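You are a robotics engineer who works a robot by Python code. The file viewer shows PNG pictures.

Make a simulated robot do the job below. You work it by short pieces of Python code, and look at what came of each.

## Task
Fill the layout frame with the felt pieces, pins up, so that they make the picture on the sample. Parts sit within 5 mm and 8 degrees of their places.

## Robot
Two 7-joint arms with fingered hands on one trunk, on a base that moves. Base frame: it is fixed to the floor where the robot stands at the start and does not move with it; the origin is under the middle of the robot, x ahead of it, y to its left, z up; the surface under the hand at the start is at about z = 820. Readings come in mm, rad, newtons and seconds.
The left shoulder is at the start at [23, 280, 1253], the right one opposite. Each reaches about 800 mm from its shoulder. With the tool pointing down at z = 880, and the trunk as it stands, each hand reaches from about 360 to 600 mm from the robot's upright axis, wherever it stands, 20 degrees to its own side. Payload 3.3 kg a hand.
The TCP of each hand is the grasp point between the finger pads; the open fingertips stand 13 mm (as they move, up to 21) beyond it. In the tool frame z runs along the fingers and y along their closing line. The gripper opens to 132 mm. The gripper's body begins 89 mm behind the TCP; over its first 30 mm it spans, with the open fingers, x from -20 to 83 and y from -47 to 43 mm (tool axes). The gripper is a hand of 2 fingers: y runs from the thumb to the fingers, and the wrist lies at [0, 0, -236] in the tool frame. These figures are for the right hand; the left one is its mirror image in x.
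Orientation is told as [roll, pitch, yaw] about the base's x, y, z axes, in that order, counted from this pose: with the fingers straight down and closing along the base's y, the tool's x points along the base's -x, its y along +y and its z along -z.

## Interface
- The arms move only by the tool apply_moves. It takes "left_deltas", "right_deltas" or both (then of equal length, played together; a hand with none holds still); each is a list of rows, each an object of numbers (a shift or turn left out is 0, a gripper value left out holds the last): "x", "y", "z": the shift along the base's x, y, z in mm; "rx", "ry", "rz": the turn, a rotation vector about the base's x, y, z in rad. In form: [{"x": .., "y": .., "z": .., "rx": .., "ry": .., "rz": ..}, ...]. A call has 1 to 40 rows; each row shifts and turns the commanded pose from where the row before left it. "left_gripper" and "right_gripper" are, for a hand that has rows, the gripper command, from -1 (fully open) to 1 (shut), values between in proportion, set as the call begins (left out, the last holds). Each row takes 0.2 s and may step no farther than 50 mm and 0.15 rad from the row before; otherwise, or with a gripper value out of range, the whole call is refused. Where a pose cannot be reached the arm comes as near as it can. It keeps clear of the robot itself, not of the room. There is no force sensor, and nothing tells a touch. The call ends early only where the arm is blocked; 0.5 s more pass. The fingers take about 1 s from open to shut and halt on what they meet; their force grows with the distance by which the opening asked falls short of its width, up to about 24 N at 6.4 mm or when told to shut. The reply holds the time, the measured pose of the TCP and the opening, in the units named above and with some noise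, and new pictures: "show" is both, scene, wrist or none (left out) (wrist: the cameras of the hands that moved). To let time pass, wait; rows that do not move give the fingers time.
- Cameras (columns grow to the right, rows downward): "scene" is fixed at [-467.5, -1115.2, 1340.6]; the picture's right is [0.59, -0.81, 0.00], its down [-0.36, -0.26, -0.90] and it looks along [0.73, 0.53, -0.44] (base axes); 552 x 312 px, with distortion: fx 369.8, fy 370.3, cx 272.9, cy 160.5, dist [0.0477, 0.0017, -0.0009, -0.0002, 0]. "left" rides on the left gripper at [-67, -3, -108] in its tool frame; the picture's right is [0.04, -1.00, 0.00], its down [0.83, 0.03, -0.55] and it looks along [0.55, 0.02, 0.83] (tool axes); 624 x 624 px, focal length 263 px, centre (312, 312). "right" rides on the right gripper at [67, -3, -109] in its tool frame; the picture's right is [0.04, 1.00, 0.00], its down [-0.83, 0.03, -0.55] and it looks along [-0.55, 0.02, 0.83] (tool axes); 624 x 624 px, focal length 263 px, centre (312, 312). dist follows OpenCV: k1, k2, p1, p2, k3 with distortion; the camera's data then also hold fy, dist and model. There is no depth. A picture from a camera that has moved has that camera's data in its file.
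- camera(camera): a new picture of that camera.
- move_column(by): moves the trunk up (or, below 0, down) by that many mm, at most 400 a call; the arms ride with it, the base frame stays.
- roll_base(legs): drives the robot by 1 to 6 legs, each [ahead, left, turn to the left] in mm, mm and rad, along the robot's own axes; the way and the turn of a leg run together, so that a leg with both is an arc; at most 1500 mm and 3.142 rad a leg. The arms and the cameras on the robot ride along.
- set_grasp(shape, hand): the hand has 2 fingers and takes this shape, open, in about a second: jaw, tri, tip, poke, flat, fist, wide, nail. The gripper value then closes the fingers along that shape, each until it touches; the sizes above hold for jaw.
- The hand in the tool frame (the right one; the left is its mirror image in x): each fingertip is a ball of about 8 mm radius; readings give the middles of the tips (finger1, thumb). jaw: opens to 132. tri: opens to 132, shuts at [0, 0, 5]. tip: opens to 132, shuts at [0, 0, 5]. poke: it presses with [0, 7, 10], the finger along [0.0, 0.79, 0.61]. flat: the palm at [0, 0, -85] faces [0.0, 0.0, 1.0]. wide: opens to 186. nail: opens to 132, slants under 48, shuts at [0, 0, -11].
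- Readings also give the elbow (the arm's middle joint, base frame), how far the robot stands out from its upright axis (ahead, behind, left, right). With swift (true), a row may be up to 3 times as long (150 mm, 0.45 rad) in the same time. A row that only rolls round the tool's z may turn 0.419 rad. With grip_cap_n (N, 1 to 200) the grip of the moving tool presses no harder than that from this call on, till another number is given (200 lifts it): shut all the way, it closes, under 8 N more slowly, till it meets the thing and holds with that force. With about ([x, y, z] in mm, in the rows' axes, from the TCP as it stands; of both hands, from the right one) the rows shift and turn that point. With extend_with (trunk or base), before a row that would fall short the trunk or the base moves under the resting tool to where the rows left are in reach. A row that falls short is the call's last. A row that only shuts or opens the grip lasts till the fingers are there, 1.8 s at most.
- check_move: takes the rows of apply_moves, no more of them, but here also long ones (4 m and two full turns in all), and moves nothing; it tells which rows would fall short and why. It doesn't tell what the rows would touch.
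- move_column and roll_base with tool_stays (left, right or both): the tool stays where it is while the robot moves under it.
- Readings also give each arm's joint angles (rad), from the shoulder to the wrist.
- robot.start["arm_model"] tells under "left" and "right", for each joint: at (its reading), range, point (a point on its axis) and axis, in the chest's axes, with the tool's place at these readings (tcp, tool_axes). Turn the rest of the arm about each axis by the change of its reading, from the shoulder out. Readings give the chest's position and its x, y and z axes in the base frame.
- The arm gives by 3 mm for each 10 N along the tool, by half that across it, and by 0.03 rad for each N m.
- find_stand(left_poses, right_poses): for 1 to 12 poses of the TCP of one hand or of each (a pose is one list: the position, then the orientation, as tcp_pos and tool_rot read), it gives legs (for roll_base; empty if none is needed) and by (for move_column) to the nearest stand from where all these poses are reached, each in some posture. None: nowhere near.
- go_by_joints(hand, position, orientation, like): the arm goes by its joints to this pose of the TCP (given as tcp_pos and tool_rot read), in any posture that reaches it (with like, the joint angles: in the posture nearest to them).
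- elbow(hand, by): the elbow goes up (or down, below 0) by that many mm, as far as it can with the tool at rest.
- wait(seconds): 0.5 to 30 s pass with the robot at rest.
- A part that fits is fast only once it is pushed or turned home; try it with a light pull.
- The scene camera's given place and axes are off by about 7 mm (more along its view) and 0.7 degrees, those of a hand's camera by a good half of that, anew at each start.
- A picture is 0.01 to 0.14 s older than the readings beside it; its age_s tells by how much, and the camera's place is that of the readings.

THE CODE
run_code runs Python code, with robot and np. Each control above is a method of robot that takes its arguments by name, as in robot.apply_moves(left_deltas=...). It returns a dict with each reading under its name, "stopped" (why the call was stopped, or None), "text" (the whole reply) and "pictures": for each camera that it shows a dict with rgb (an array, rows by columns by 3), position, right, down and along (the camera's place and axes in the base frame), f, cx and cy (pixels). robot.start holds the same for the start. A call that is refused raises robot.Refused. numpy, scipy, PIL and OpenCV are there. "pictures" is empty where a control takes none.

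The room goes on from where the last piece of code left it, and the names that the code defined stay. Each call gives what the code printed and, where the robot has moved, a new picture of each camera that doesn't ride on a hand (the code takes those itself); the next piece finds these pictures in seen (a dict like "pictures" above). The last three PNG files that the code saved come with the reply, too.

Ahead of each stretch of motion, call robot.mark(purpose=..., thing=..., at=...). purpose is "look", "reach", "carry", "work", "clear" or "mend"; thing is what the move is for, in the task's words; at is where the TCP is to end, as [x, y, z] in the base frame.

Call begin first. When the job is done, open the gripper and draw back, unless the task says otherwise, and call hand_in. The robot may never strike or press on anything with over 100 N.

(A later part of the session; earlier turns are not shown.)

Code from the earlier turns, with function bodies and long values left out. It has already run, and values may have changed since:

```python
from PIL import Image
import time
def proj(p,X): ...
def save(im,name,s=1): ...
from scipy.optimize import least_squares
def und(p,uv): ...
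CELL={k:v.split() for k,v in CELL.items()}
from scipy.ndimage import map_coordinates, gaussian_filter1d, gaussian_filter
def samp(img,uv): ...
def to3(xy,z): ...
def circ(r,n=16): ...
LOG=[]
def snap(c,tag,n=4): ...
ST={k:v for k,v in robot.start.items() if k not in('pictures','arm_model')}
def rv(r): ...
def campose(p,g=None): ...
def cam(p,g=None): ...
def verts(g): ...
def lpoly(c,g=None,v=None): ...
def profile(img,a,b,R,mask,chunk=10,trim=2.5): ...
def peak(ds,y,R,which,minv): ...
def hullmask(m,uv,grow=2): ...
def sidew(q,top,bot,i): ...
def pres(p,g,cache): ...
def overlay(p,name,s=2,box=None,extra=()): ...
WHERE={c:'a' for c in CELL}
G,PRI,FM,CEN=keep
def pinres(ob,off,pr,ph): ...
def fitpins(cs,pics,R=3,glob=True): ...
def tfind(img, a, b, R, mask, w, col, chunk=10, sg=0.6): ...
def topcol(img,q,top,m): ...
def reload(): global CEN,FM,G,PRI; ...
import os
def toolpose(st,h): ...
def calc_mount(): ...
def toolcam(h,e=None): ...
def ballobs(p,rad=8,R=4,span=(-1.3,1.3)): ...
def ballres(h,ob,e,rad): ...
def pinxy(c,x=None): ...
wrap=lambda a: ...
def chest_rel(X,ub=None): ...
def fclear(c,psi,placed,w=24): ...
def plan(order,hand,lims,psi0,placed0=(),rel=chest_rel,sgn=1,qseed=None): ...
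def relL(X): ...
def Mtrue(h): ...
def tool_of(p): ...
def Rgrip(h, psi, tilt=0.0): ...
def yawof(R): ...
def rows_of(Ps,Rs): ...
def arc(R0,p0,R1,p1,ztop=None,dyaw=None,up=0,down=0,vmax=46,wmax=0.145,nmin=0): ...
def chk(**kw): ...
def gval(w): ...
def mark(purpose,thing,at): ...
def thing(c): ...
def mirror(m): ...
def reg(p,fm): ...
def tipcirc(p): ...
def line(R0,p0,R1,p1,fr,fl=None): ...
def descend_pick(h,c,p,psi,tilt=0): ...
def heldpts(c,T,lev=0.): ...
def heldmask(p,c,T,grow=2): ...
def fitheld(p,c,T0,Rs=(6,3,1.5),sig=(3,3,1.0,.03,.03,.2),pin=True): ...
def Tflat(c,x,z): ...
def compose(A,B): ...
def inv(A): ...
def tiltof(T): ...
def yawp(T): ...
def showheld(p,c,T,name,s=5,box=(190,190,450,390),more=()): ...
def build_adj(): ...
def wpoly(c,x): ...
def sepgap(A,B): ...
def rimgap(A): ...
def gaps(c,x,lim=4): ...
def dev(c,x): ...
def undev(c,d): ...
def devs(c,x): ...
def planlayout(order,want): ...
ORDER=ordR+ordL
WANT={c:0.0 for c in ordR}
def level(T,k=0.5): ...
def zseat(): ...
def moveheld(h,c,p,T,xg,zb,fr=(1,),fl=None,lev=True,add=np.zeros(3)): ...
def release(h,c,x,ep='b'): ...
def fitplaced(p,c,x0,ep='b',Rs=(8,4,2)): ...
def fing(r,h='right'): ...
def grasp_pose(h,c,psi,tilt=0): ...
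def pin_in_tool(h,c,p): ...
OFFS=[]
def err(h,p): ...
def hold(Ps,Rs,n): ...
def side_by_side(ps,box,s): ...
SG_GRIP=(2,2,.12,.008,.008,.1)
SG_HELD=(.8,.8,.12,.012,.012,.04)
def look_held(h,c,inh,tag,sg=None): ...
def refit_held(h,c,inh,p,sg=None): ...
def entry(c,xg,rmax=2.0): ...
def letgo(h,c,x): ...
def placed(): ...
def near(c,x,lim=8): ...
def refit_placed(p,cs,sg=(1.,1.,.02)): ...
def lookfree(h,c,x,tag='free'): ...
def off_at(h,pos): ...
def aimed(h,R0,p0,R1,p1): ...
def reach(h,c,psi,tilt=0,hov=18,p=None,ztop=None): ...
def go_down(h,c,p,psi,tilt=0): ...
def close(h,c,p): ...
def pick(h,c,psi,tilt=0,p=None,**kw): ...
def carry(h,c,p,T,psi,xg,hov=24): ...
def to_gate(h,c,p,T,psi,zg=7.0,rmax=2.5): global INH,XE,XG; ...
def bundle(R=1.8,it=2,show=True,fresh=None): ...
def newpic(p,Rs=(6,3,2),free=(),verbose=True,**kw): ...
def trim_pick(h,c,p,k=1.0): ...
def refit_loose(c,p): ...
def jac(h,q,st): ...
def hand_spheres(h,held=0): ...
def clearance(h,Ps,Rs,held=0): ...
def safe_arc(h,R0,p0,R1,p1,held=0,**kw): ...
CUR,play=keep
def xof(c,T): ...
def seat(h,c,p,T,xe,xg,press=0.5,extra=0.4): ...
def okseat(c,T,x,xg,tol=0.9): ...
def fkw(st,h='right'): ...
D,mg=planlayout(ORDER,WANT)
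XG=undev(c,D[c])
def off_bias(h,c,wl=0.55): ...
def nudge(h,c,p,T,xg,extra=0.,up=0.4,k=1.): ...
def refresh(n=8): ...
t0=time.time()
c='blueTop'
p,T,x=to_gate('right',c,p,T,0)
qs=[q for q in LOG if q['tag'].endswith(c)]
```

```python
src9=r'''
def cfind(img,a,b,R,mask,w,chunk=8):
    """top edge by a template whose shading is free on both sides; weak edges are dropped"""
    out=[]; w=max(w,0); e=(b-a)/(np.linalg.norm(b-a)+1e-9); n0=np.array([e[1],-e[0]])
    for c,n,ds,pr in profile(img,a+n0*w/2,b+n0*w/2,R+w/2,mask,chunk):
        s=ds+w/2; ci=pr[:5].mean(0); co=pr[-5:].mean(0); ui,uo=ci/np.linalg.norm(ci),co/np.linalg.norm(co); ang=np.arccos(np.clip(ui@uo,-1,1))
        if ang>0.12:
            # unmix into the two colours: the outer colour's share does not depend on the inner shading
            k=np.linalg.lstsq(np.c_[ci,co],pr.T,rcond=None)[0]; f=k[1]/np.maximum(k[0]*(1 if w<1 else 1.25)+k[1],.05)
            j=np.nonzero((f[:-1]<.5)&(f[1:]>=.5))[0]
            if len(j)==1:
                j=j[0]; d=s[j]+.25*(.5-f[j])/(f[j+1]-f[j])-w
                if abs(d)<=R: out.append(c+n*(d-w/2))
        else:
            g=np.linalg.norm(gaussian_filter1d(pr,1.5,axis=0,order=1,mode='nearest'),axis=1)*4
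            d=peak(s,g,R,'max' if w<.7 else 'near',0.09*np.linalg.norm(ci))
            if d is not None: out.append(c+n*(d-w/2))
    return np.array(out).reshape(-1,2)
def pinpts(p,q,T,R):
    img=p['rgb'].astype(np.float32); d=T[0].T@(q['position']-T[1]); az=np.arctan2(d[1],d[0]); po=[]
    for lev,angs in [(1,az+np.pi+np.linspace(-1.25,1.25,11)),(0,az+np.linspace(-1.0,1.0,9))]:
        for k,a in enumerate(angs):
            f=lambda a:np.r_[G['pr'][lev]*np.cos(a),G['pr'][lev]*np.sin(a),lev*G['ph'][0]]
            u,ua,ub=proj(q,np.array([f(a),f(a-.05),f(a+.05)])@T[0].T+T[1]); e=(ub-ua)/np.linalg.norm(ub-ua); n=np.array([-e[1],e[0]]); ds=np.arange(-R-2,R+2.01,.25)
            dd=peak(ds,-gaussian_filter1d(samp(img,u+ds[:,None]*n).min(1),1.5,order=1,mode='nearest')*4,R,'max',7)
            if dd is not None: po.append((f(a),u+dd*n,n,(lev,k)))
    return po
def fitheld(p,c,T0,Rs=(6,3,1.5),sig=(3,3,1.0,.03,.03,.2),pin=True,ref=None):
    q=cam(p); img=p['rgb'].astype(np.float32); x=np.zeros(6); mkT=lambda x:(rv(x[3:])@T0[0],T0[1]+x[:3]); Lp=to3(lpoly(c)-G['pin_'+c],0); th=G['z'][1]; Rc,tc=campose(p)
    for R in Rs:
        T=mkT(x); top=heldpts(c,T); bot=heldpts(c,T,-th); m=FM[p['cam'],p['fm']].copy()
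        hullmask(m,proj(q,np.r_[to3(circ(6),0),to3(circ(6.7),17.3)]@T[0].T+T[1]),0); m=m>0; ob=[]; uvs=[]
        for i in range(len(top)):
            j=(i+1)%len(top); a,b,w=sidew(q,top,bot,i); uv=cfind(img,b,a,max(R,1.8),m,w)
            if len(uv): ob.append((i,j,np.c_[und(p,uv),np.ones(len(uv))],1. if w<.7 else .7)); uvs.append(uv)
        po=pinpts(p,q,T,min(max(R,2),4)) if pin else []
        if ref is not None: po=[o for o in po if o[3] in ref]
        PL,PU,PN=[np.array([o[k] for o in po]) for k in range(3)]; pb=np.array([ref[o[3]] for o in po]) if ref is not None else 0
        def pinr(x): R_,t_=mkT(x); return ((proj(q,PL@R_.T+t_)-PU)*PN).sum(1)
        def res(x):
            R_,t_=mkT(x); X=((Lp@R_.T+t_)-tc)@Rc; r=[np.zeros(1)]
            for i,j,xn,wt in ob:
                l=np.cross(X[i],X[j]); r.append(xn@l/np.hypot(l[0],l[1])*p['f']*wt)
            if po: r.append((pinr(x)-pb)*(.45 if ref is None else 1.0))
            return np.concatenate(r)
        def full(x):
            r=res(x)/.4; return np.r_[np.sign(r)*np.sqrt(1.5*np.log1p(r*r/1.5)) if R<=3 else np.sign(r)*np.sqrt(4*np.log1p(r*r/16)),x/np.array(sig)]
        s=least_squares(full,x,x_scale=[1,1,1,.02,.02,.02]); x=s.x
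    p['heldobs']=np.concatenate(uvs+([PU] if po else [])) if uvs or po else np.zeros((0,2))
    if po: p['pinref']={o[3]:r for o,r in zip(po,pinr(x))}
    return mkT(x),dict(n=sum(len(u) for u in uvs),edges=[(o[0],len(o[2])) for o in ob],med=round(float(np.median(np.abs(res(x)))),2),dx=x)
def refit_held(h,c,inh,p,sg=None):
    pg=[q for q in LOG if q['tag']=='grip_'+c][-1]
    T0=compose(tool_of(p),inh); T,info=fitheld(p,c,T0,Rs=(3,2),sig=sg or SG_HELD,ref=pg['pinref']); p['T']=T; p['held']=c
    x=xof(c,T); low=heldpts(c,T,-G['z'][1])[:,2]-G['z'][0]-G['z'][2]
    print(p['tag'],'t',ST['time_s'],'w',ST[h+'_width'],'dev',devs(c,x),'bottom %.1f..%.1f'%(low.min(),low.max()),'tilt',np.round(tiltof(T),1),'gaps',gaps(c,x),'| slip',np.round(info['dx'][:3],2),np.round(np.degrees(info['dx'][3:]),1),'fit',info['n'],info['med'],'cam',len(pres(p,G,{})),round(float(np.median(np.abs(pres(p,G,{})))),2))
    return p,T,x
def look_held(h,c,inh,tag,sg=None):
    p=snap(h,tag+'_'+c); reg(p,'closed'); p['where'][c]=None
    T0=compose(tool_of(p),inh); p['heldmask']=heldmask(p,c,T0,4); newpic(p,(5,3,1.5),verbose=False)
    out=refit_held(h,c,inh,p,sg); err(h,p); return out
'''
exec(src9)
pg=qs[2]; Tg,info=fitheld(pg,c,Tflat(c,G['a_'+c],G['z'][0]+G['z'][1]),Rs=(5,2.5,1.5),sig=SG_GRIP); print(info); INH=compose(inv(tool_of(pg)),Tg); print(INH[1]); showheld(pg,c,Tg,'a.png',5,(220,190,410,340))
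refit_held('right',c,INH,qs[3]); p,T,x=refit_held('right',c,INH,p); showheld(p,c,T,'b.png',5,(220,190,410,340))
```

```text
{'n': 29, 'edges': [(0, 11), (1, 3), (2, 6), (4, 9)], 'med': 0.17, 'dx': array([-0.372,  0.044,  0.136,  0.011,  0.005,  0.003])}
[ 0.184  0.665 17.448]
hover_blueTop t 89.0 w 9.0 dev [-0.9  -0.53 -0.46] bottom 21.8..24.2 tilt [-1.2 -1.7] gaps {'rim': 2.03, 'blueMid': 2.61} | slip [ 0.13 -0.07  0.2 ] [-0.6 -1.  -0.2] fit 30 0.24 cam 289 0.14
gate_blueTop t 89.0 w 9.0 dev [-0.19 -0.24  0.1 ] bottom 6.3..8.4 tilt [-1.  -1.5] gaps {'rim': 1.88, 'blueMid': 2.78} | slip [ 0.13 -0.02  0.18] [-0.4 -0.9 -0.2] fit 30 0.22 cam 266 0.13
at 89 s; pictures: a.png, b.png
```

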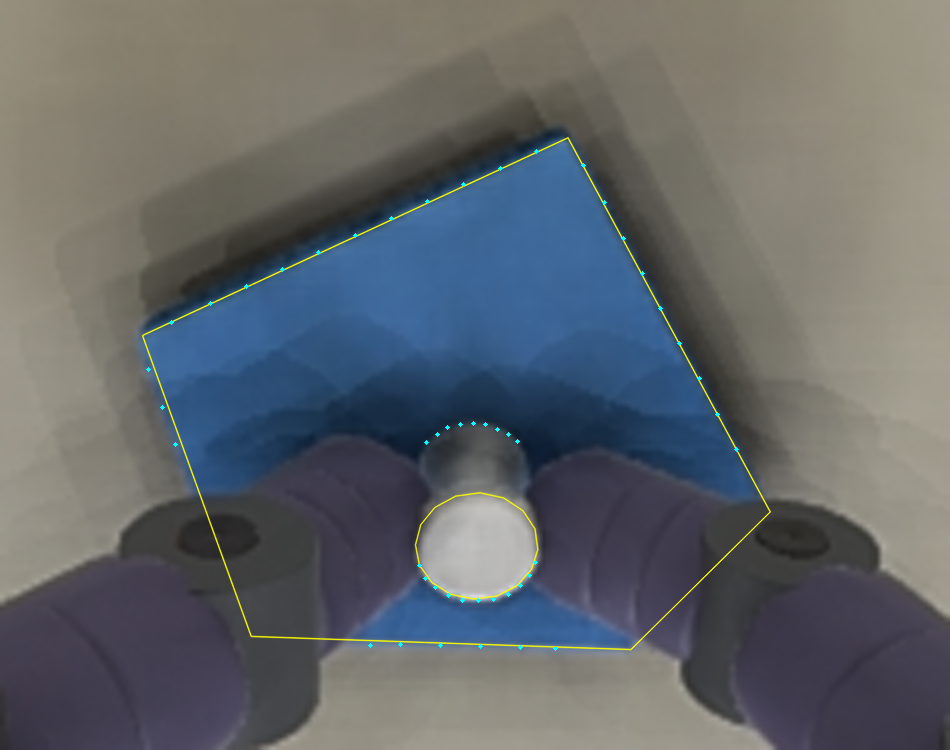

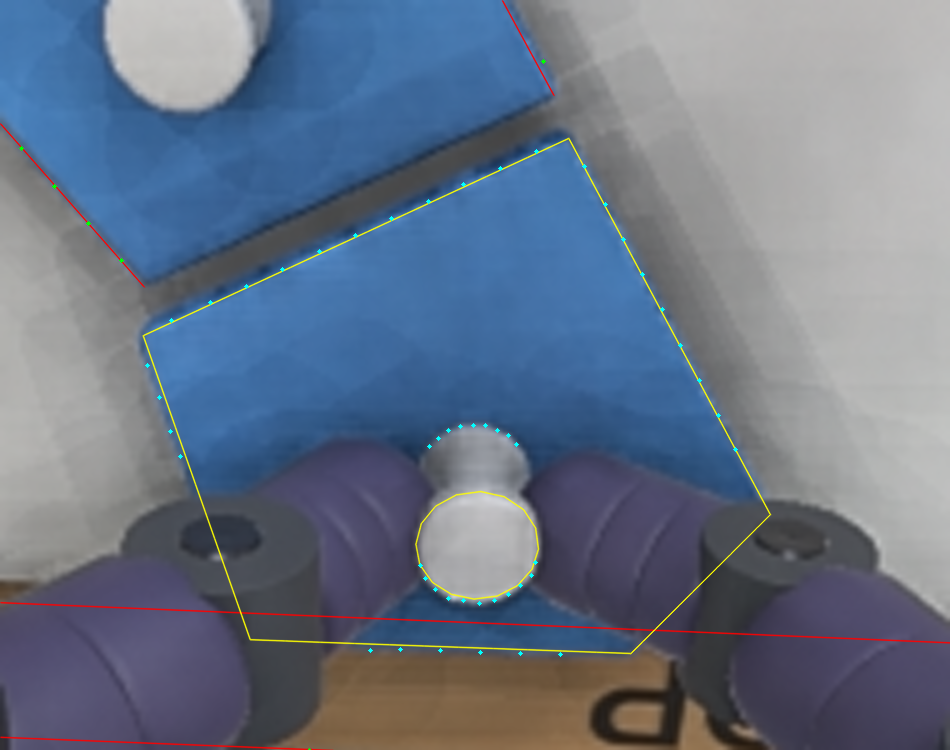

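```python
import types
p,T,x=seat('right',c,p,T,XE,XG)
ok=okseat(c,T,x,XG); print(ok)
if ok: p,x=letgo('right',c,x)
```

```text
cmd [-0.31 -0.14 -8.01]
seat_blueTop t 89.9 w 9.0 dev [ 1.12 -0.36 -0.35] bottom -1.1..2.5 tilt [-1.6 -3. ] gaps {'rim': 1.91, 'blueMid': 1.89} | slip [-0.18  0.11  0.9 ] [-0.4 -1.4 -0. ] fit 30 0.16 cam 262 0.18
  err [-0.11 -1.13  0.58] off [-2.44  2.32  1.32 -0.37  0.01 -0.19] [1.166, 0.538, -1.841, 1.688, -1.127, -0.408, 1.634]
  moved {'brownRt': [0.94, -1.24, -0.2], 'blueMid': [0.35, -2.02, -0.14]}
  aim [-0.   -0.43 -0.06] gaps {'rim': 1.91, 'blueMid': 2.12} [-28.3, -304.9, 1353.6] [[-0.6, 12.0, 4.5], [0.2, -10.9, 3.8]]
False
at 90 s; pictures: scene, s.png
```

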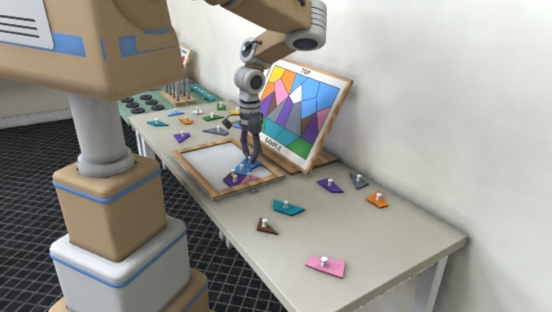

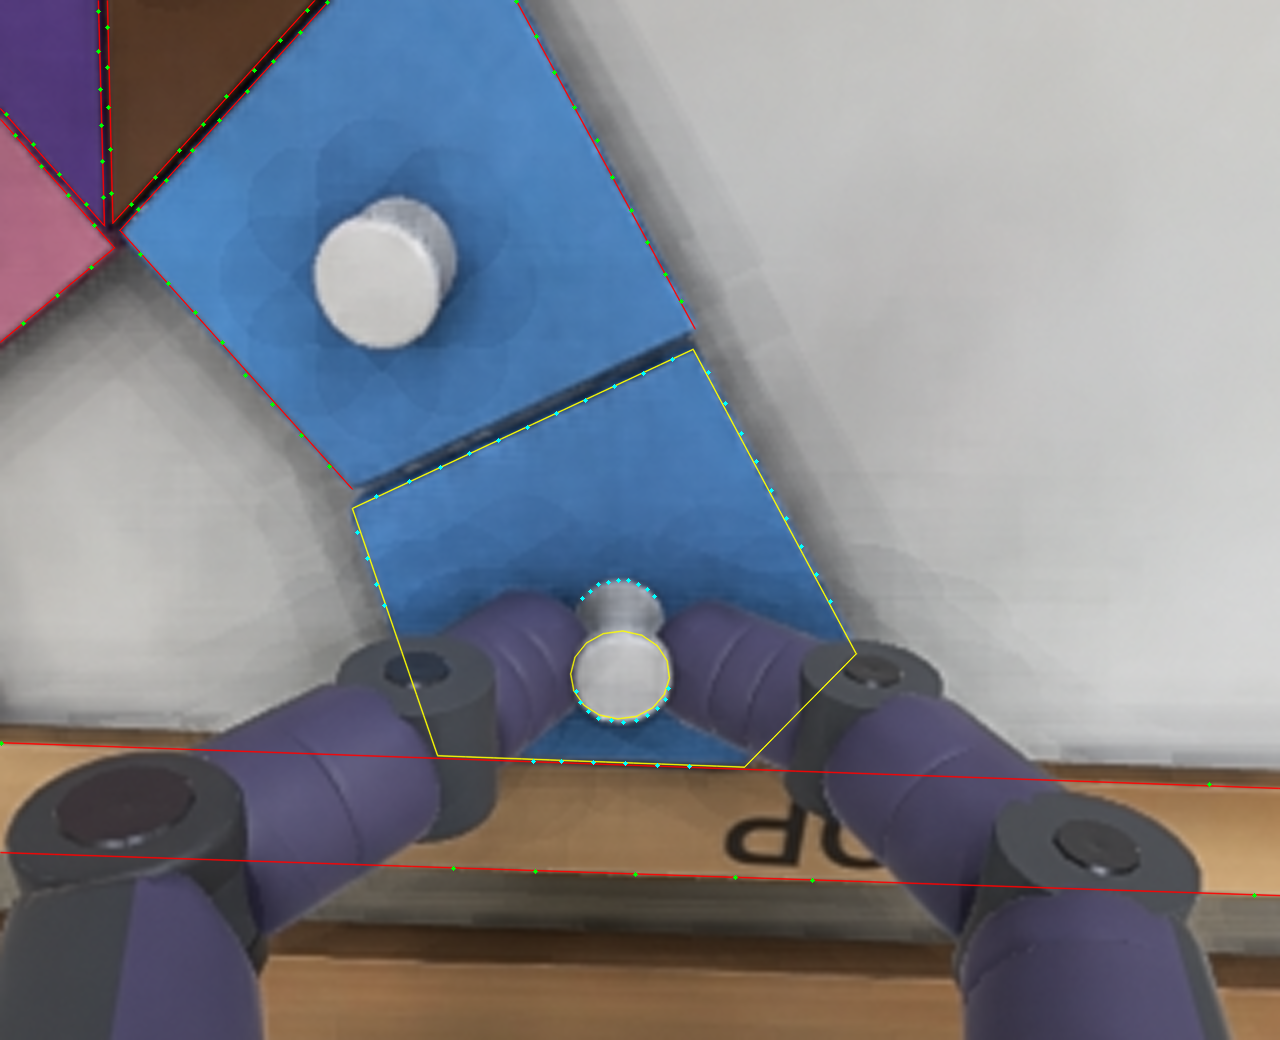

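```python
def room(cn,extra={}):
    # best achievable least gap for piece cn among the pieces in place
    from scipy.optimize import minimize
    oth={o:wpoly(o,G[ep+'_'+o]) for o,ep in WHERE.items() if o!=cn and ep not in('a',None)}
    oth.update({o:wpoly(o,xx) for o,xx in extra.items()})
    def f(d):
        A=wpoly(cn,undev(cn,np.r_[d[:2],np.radians(d[2])])); return -min([rimgap(A)]+[sepgap(A,B) for B in oth.values()])+0.02*np.abs(d).sum()
    s=min((minimize(f,x0,method='Nelder-Mead',options=dict(initial_simplex=np.array([x0,x0+[.6,0,0],x0+[0,.6,0],x0+[0,0,.6]]))) for x0 in (np.zeros(3),np.array([.5,-.5,0]))),key=lambda s:s.fun)
    return np.round(s.x,2),gaps(cn,undev(cn,np.r_[s.x[:2],np.radians(s.x[2])]))
print(room('blueTR',{'blueTop':x}),room('blueTR',{'blueTop':XG}))
print(WANT,ORDER)
import dis
print(CELL['blueTop'],CELL['blueTR'])
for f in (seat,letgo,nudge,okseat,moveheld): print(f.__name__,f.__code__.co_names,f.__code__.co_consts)
```

```text
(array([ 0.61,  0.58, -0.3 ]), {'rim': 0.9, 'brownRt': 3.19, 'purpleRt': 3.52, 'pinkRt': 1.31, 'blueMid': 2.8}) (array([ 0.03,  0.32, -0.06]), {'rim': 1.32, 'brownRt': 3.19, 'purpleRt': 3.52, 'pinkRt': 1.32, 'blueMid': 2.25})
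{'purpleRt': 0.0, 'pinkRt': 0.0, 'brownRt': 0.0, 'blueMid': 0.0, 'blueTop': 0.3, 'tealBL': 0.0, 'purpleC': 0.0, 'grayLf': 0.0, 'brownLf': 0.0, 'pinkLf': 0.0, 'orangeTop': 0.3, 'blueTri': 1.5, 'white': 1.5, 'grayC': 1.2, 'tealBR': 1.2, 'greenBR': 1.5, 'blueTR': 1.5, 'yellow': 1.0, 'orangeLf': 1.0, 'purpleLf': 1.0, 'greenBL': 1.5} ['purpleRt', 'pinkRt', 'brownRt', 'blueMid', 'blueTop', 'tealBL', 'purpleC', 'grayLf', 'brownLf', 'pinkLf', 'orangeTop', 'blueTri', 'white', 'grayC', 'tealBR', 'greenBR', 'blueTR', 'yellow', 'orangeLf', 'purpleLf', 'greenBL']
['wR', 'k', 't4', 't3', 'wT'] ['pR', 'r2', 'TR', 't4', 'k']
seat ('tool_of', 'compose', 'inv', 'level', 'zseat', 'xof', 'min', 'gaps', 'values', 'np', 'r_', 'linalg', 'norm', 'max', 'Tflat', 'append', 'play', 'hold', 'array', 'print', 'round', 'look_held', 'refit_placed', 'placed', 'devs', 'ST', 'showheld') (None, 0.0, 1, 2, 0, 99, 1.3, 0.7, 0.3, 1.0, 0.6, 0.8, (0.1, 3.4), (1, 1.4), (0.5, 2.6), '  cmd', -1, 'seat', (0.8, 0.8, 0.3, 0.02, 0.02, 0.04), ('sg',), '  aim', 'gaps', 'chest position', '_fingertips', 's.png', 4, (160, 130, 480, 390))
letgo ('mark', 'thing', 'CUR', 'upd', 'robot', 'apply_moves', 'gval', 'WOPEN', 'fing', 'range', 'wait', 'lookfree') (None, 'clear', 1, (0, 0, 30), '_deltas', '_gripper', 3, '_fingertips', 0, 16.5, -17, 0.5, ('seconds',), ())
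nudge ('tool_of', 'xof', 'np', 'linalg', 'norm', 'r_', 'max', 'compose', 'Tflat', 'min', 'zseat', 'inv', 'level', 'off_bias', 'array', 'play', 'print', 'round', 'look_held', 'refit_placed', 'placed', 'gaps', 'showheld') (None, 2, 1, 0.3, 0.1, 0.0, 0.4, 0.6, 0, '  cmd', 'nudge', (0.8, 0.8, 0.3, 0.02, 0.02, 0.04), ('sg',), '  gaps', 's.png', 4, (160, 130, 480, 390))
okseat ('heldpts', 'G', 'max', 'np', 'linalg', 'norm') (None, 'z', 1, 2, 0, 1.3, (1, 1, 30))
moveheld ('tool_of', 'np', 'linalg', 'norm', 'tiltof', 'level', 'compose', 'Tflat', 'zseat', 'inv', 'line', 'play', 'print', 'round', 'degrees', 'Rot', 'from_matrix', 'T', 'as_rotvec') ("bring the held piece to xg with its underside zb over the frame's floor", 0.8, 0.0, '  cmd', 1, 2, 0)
at 90 s; pictures: none, as the robot has not moved
```

```python
p,T,x=nudge('right',c,p,T,XG)
print(okseat(c,T,x,XG),room('blueTR',{'blueTop':x}))
```

```text
cmd [ 0.27  0.62 -0.87]
nudge_blueTop t 90.7 w 9.0 dev [ 0.56 -0.59  0.12] bottom -0.6..3.0 tilt [-1.7 -2.8] gaps {'rim': 2.22, 'blueMid': 2.15} | slip [-0.15  0.29  0.55] [-0.1  0.1 -0. ] fit 30 0.11 cam 265 0.08
  err [-0.12 -0.28  0.78] off [-2.51  2.29  2.27 -0.42  0.11  0.  ] [1.166, 0.536, -1.841, 1.686, -1.127, -0.407, 1.627]
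  gaps {'rim': 2.22, 'blueMid': 2.16}
False (array([0.44, 0.49, 0.  ]), {'rim': 1.19, 'brownRt': 3.09, 'purpleRt': 3.42, 'pinkRt': 1.19, 'blueMid': 2.71})
at 91 s; pictures: scene, s.png
```

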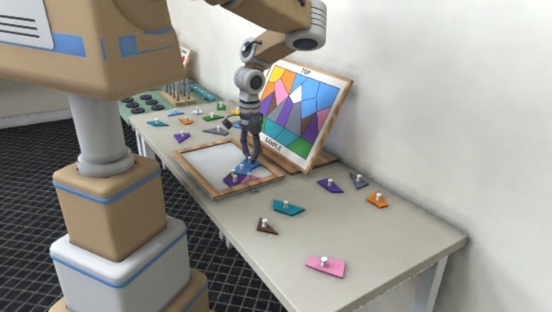

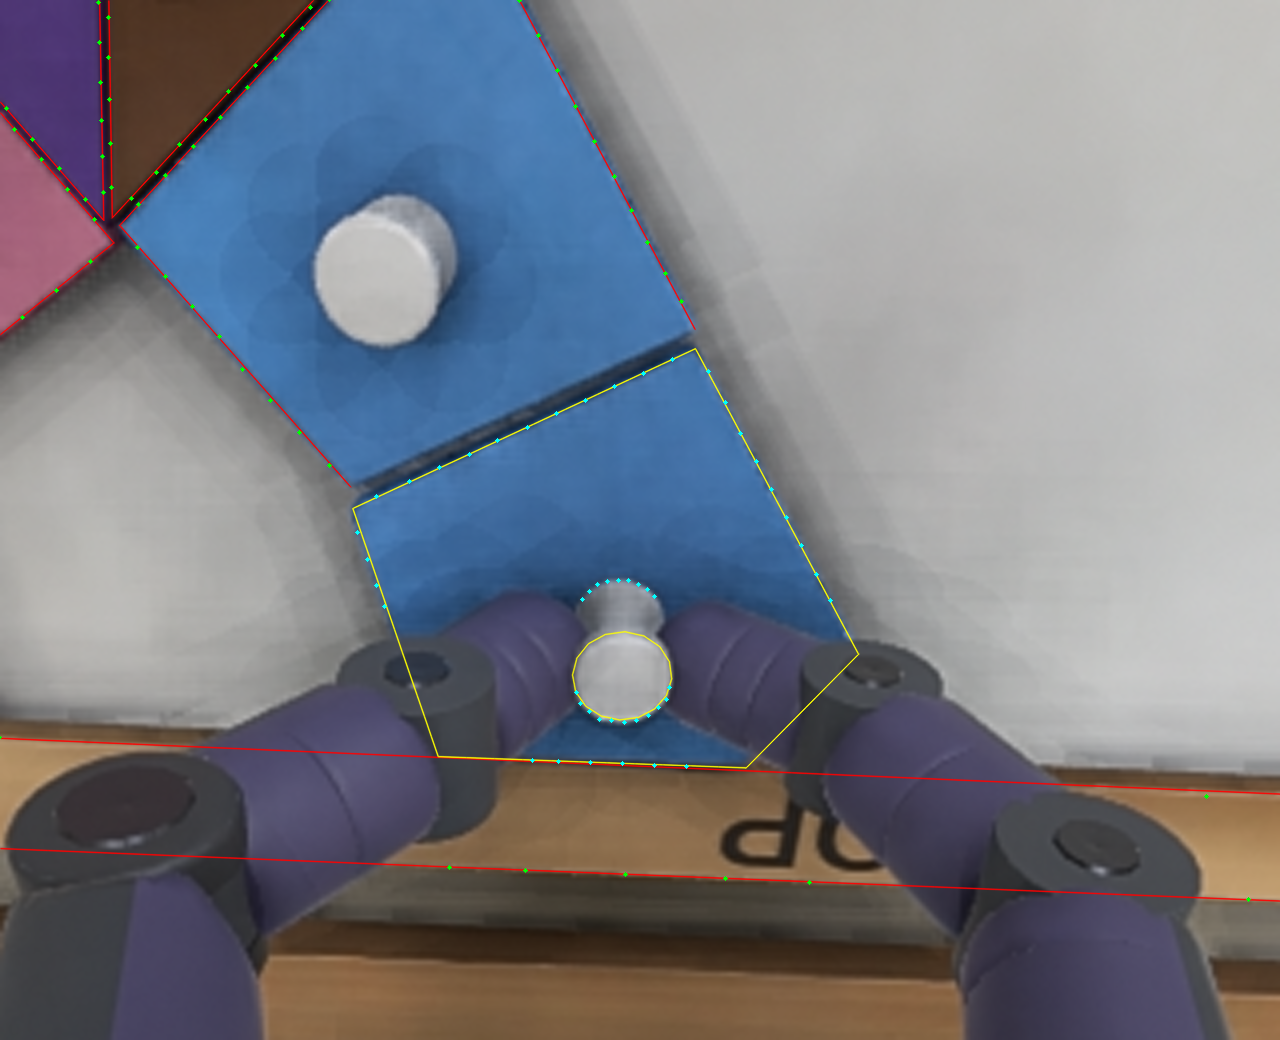

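```python
p,x=letgo('right',c,x)
print(room('blueTR'))
```

```text
t 91.7 w 23.2 [[0.2, 19.4, 4.7], [0.2, -20.0, 4.7]]
free t 91.7 w 23.2 dev [ 0.46 -1.09  0.44] [ 0.41 -1.15  0.61] gaps {'rim': 2.58, 'blueMid': 1.49} fit 30 0.12 cam 299 0.1
(array([ 0.34,  0.47, -0.  ]), {'rim': 1.21, 'brownRt': 3.11, 'purpleRt': 3.44, 'pinkRt': 1.21, 'blueMid': 2.54, 'blueTop': 1.21})
at 92 s; pictures: scene
```

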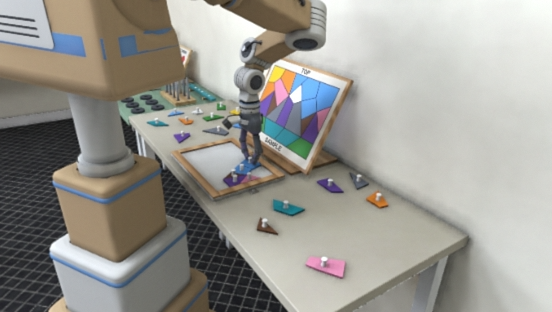

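```python
overlay(p,'f.png',5,(180,160,450,370),[(to3(circ(G['pr'][1])+pinxy(c,x),zseat()+G['ph'][0]),(255,255,0))])
print(G['z'],zseat(),G['pin_blueTop'],G['pr'],G['ph'])
```

```text
[818.577   5.175   8.01   13.193] 831.7614142139203 [-2.222  0.912] [5.542 6.076] [17.115]
at 92 s; pictures: f.png
```

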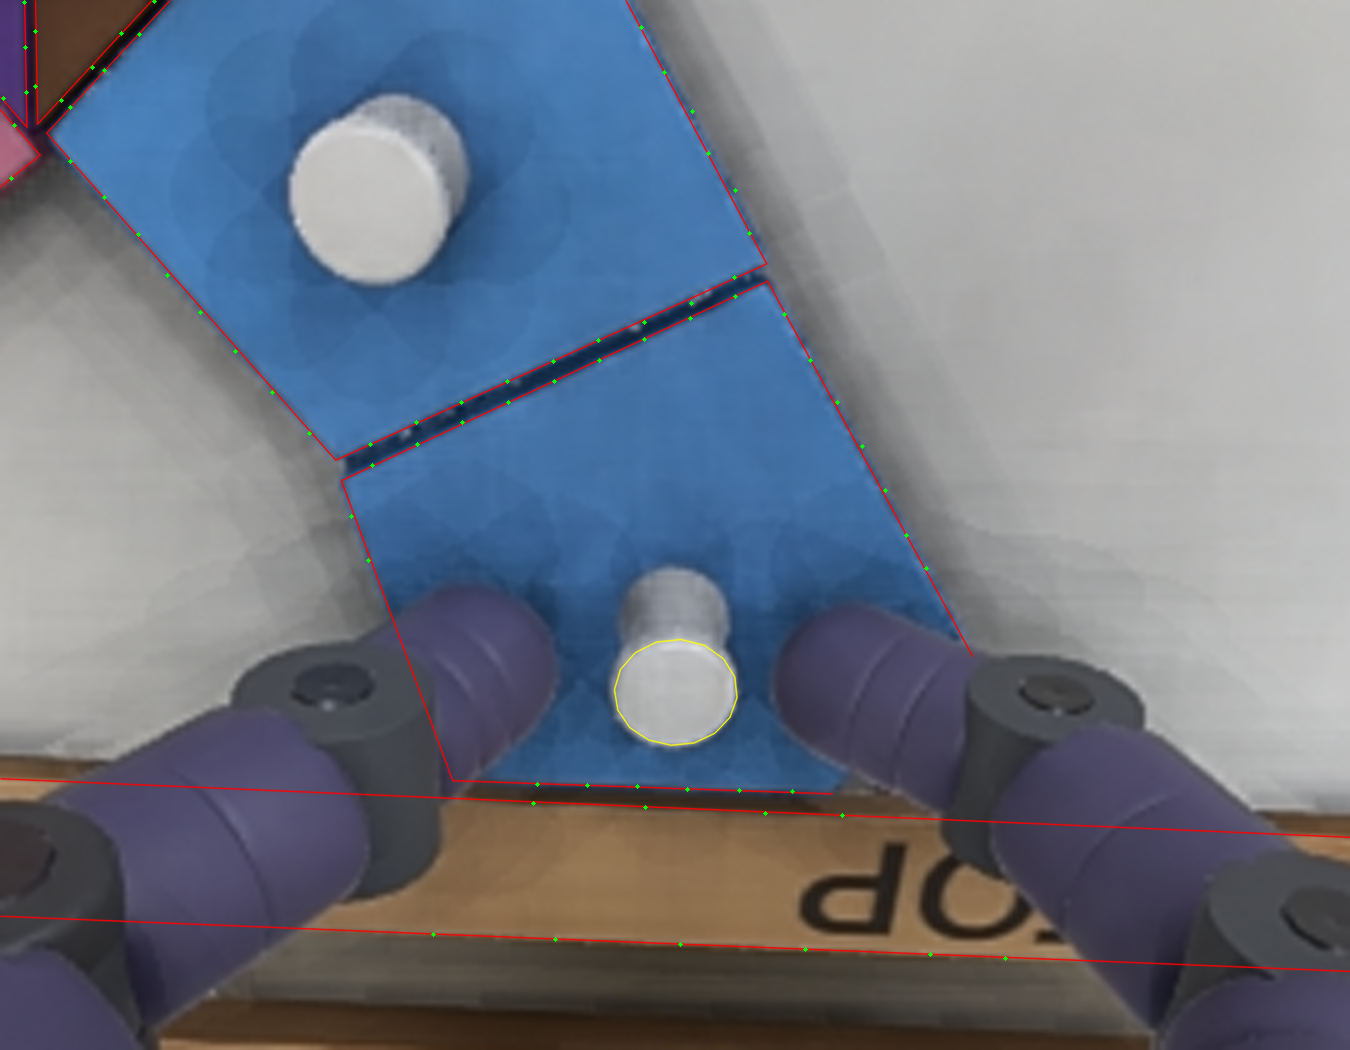

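```python
c='tealBL'
p,T=pick('right',c,0,p=p)
p,T,x=to_gate('right',c,p,T,-29)
```

```text
path rows 12 bow 0 clear easel/wall [ 86. 199.]
pre t 95.0 pin moved [ 0.2  -0.33] {'tealBL': ([-0.8, -1.9], 22, 0.29)} cam 166 0.07
  err [-1.42 -0.33 -0.14] off [-2.27  1.96  1.32 -0.04  0.02  0.15] [0.969, 1.386, -1.946, 2.11, -0.709, -0.538, 1.014]
down t 96.2 pin off the grip point [-0.2   0.05 -0.21]
  err [-0.28 -0.04 -0.31] off [-2.54  1.93  1.01  0.02  0.04  0.16] [0.927, 1.339, -1.957, 2.042, -0.642, -0.531, 0.983]
  t 97.5 w 6.5 [[0.0, 11.9, 5.2], [0.5, -10.2, 5.5]]
grip: shift [ 0.41 -0.27  0.04] [-0.1  0.2 -0.3] in hand [-1.24  0.36 17.24] [(0, 12), (1, 1), (2, 6), (3, 9)] 0.1
aim [ 0.17 -0.03 -0.12] {'rim': 1.59} entry [ 0.08  0.2  -0.12] 1.83
  path rows 13 bow 0 clear easel/wall [113. 238.]
hover_tealBL t 100.6 w 5.9 dev [ 0.17 -1.14 -0.15] bottom 23.4..24.3 tilt [-0.2  0.6] gaps {'rim': 0.46} | slip [0.02 0.1  0.07] [-0.3  0.2 -0.2] fit 28 0.11 cam 140 0.13
  err [-1.24  0.29 -0.14] off [-3.28  3.18  1.8  -0.14  0.33  0.2 ] [1.251, 0.089, -2.009, 1.859, -1.204, -0.442, 2.77]
  cmd [  1.28  -0.4  -16.93] [ 0.   -0.    0.04]
gate_tealBL t 102.4 w 5.4 dev [0.32 0.48 0.22] bottom 6.1..9.3 tilt [-1.3  1.8] gaps {'rim': 2.06} | slip [-0.05  0.17  0.02] [-1.5  1.3  0.1] fit 28 0.15 cam 122 0.16
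  err [ 0.25 -0.45  1.1 ] off [-3.02  2.73  2.9   0.    0.34  0.23] [1.215, 0.093, -2.028, 1.801, -1.164, -0.459, 2.709]
at 102 s; pictures: scene, g.png, h.png
```

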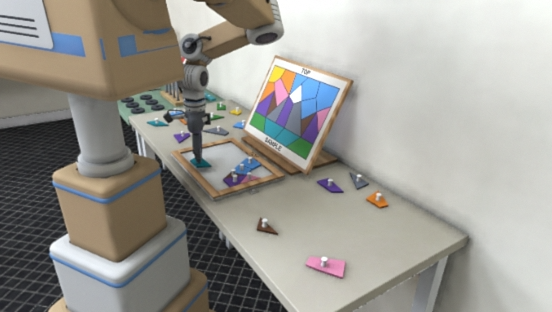

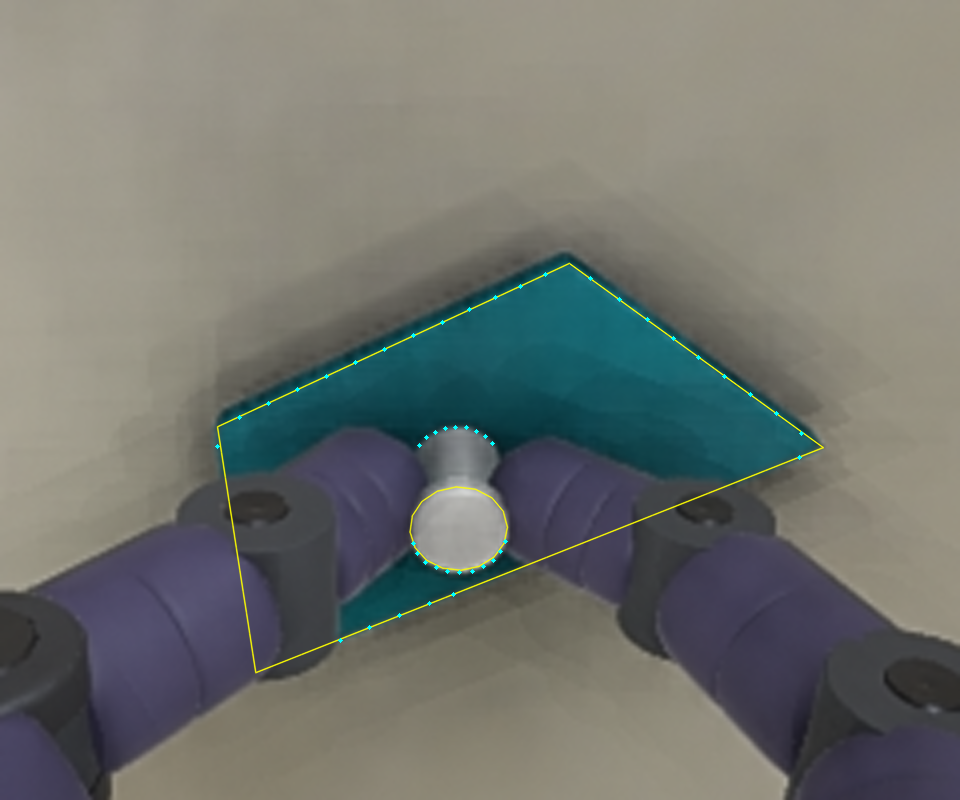

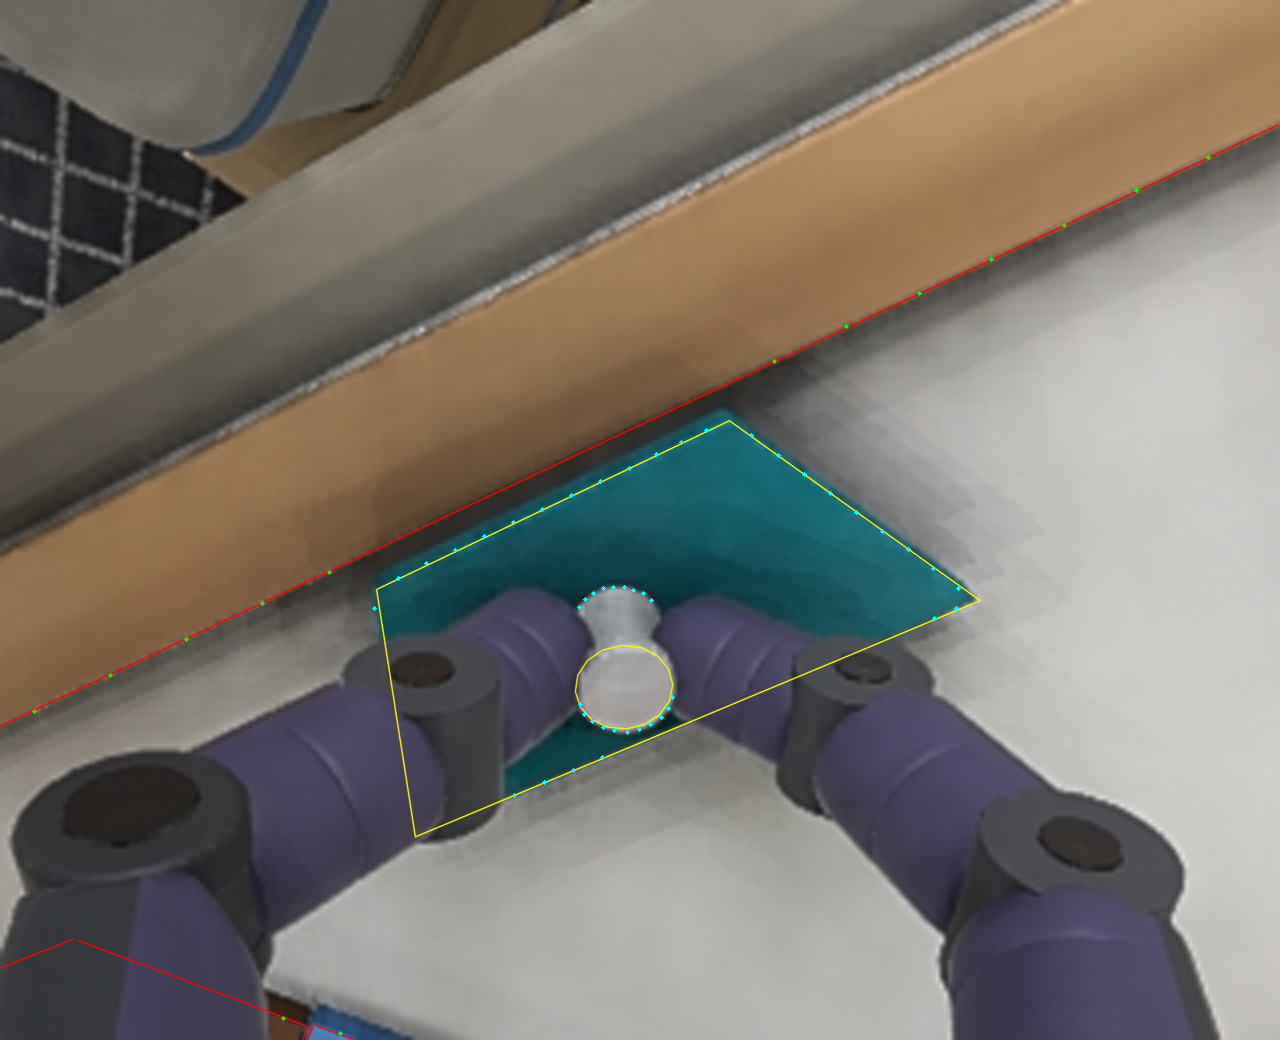

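```python
p,T,x=seat('right',c,p,T,XE,XG,extra=0)
ok=okseat(c,T,x,XG); print(ok)
if ok: p,x=letgo('right',c,x)
```

```text
cmd [-0.42  0.34 -8.54]
seat_tealBL t 103.5 w 5.3 dev [-0.25 -0.5  -0.84] bottom -0.9..-0.1 tilt [-0.   0.7] gaps {'rim': 0.8} | slip [ 0.36 -0.01  0.03] [ 1.3 -1.1 -0.6] fit 28 0.18 cam 115 0.2
  err [-0.62  0.61  0.01] off [-3.64  3.35  2.91 -0.1   0.34  0.05] [1.194, 0.087, -2.035, 1.772, -1.147, -0.469, 2.691]
  moved {'brownRt': [1.52, -1.73, -0.21], 'purpleRt': [2.05, -1.23, -0.05], 'blueMid': [0.42, -2.46, -0.06], 'blueTop': [0.69, -1.57, 0.42]}
  aim [ 0.17 -0.03 -0.12] gaps {'rim': 0.8} [-29.6, -303.4, 1354.1] [[0.3, 12.4, 5.5], [-0.2, -11.1, 4.2]]
True
  t 104.5 w 22.0 [[-0.5, 20.4, 5.5], [-0.4, -19.9, 5.5]]
  moved {'tealBL': [-0.74, -0.92, -0.65]}
free t 104.5 w 22.0 dev [-0.28 -0.79 -1.1 ] [-0.74 -0.92 -0.65] gaps {'rim': 0.47} fit 26 0.17 cam 139 0.1
at 105 s; pictures: scene, s.png
```

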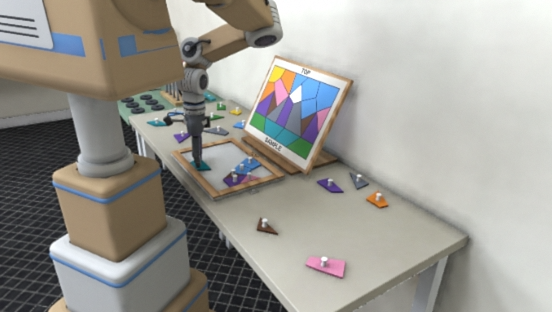

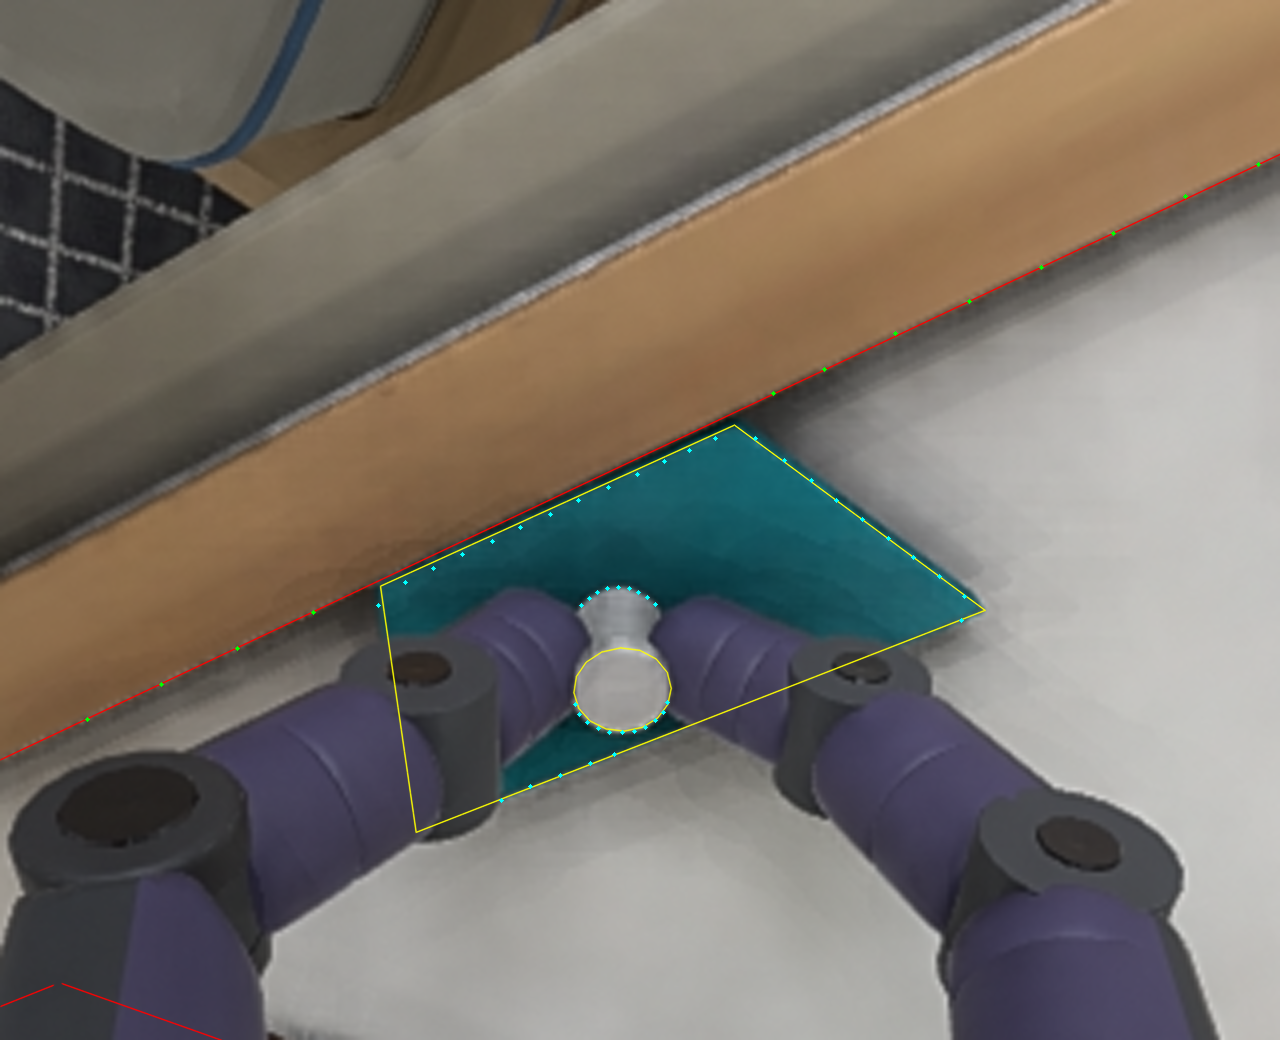

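```python
pb=[q for q in LOG if q['tag']=='free'][-2]
for _ in range(2): refit_placed(pb,['brownRt','purpleRt','blueMid','blueTop','pinkRt'],sg=(2,2,.03))
print({k:devs(k,G['b_'+k]).tolist() for k in placed()})
c='purpleC'
p,T=pick('right',c,-30,p=p)
p,T,x=to_gate('right',c,p,T,67)
```

```text
Traceback (most recent call last):
  File "code92", line 1, in <module>
    pb=[q for q in LOG if q['tag']=='free'][-2]
       ~~~~~~~~~~~~~~~~~~~~~~~~~~~~~~~~~~~~^^^^
IndexError: list index out of range
at 105 s; pictures: none, as the robot has not moved
```

```python
print([q['tag'] for q in LOG[-12:]])
pb=[q for q in LOG if q['tag']=='free_blueTop'][-1]
for _ in range(3): refit_placed(pb,['brownRt','purpleRt','blueMid','blueTop','pinkRt'],sg=(2,2,.03))
print({k:devs(k,G['b_'+k]).tolist() for k in placed()})
```

```text
['hover_blueTop', 'gate_blueTop', 'seat_blueTop', 'nudge_blueTop', 'free_blueTop', 'pre_tealBL', 'down_tealBL', 'grip_tealBL', 'hover_tealBL', 'gate_tealBL', 'seat_tealBL', 'free_tealBL']
  moved {'brownRt': [0.93, -1.41, -0.21], 'purpleRt': [0.64, -1.35, -0.39], 'blueMid': [0.31, -2.11, -0.16], 'blueTop': [0.37, -1.23, 0.58]}
{'tealBL': [-0.74, -0.92, -0.65], 'brownRt': [0.92, -1.37, -0.21], 'purpleRt': [0.63, -1.33, -0.41], 'pinkRt': [-0.25, -0.37, -0.51], 'blueMid': [0.32, -2.1, -0.19], 'blueTop': [0.37, -1.23, 0.58]}
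at 105 s; pictures: none, as the robot has not moved
```

```python
_refit_placed=refit_placed
def refit_placed(p,cs,sg=(1.0,1.0,0.02),far=105):
    t=tool_of(p)[1]; cs=[k for k in cs if np.linalg.norm(G['b_'+k][:2]-t[:2])<far]
    if cs: return _refit_placed(p,cs,sg)
c='purpleC'
p,T=pick('right',c,-30,p=p)
p,T,x=to_gate('right',c,p,T,67)
```

```text
path rows 16 bow 100 clear easel/wall [17. 72.]
pre t 108.9 pin moved [-0.2   0.35] {'purpleC': ([0.1, 2.0], 22, 0.18)} cam 67 0.06
  err [-1.67  0.48 -0.15] off [-1.63  2.23  1.07 -0.14  0.32 -0.13] [1.325, 1.084, -2.084, 1.491, -0.836, -0.063, 1.461]
down t 110.0 pin off the grip point [-0.07  1.28  1.27]
  err [-1.03 -0.77  1.18] off [-2.67  1.46  2.24 -0.15  0.41 -0.2 ] [1.302, 1.042, -2.135, 1.435, -0.766, -0.038, 1.464]
  t 111.1 w 8.1 [[-0.6, 10.9, 4.1], [0.1, -13.0, 4.5]]
grip: shift [-1.4  -1.7   0.07] [ 0.1 -0.   1.2] in hand [-1.17 -0.41 18.7 ] [(0, 8), (1, 13), (3, 2)] 0.14
aim [-1.31 -1.58 -0.04] {'tealBL': 0.46} entry [-1.85 -0.18 -0.04] 1.85
  path rows 17 bow 140 clear easel/wall [19. 70.]
hover_purpleC t 115.6 w 9.6 dev [-0.67 -1.15  0.66] bottom 24.4..25.3 tilt [0.  0.6] gaps {'tealBL': 0.66} | slip [0.15 0.34 0.11] [0.1 0.5 1. ] fit 22 0.21 cam 303 0.18
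  err [-1.46 -1.03  0.8 ] off [-4.14  1.86  2.84 -0.24 -0.09 -0.19] [1.333, 0.243, -2.056, 1.866, -1.117, -0.38, 0.986]
  cmd [  1.32   0.74 -17.91] [ 0.   0.  -0.7]
gate_purpleC t 116.7 w 9.6 dev [-0.88  0.62  0.43] bottom 5.1..6.7 tilt [0.1 1.1] gaps {'tealBL': 2.51} | slip [0.05 0.43 0.12] [0.3 0.9 1.3] fit 22 0.16 cam 278 0.26
  err [ 0.54 -1.24 -1.05] off [-3.6   0.62  1.79 -0.35  0.01  0.01] [1.29, 0.237, -2.072, 1.796, -1.077, -0.394, 0.93]
at 117 s; pictures: scene, g.png, h.png
```

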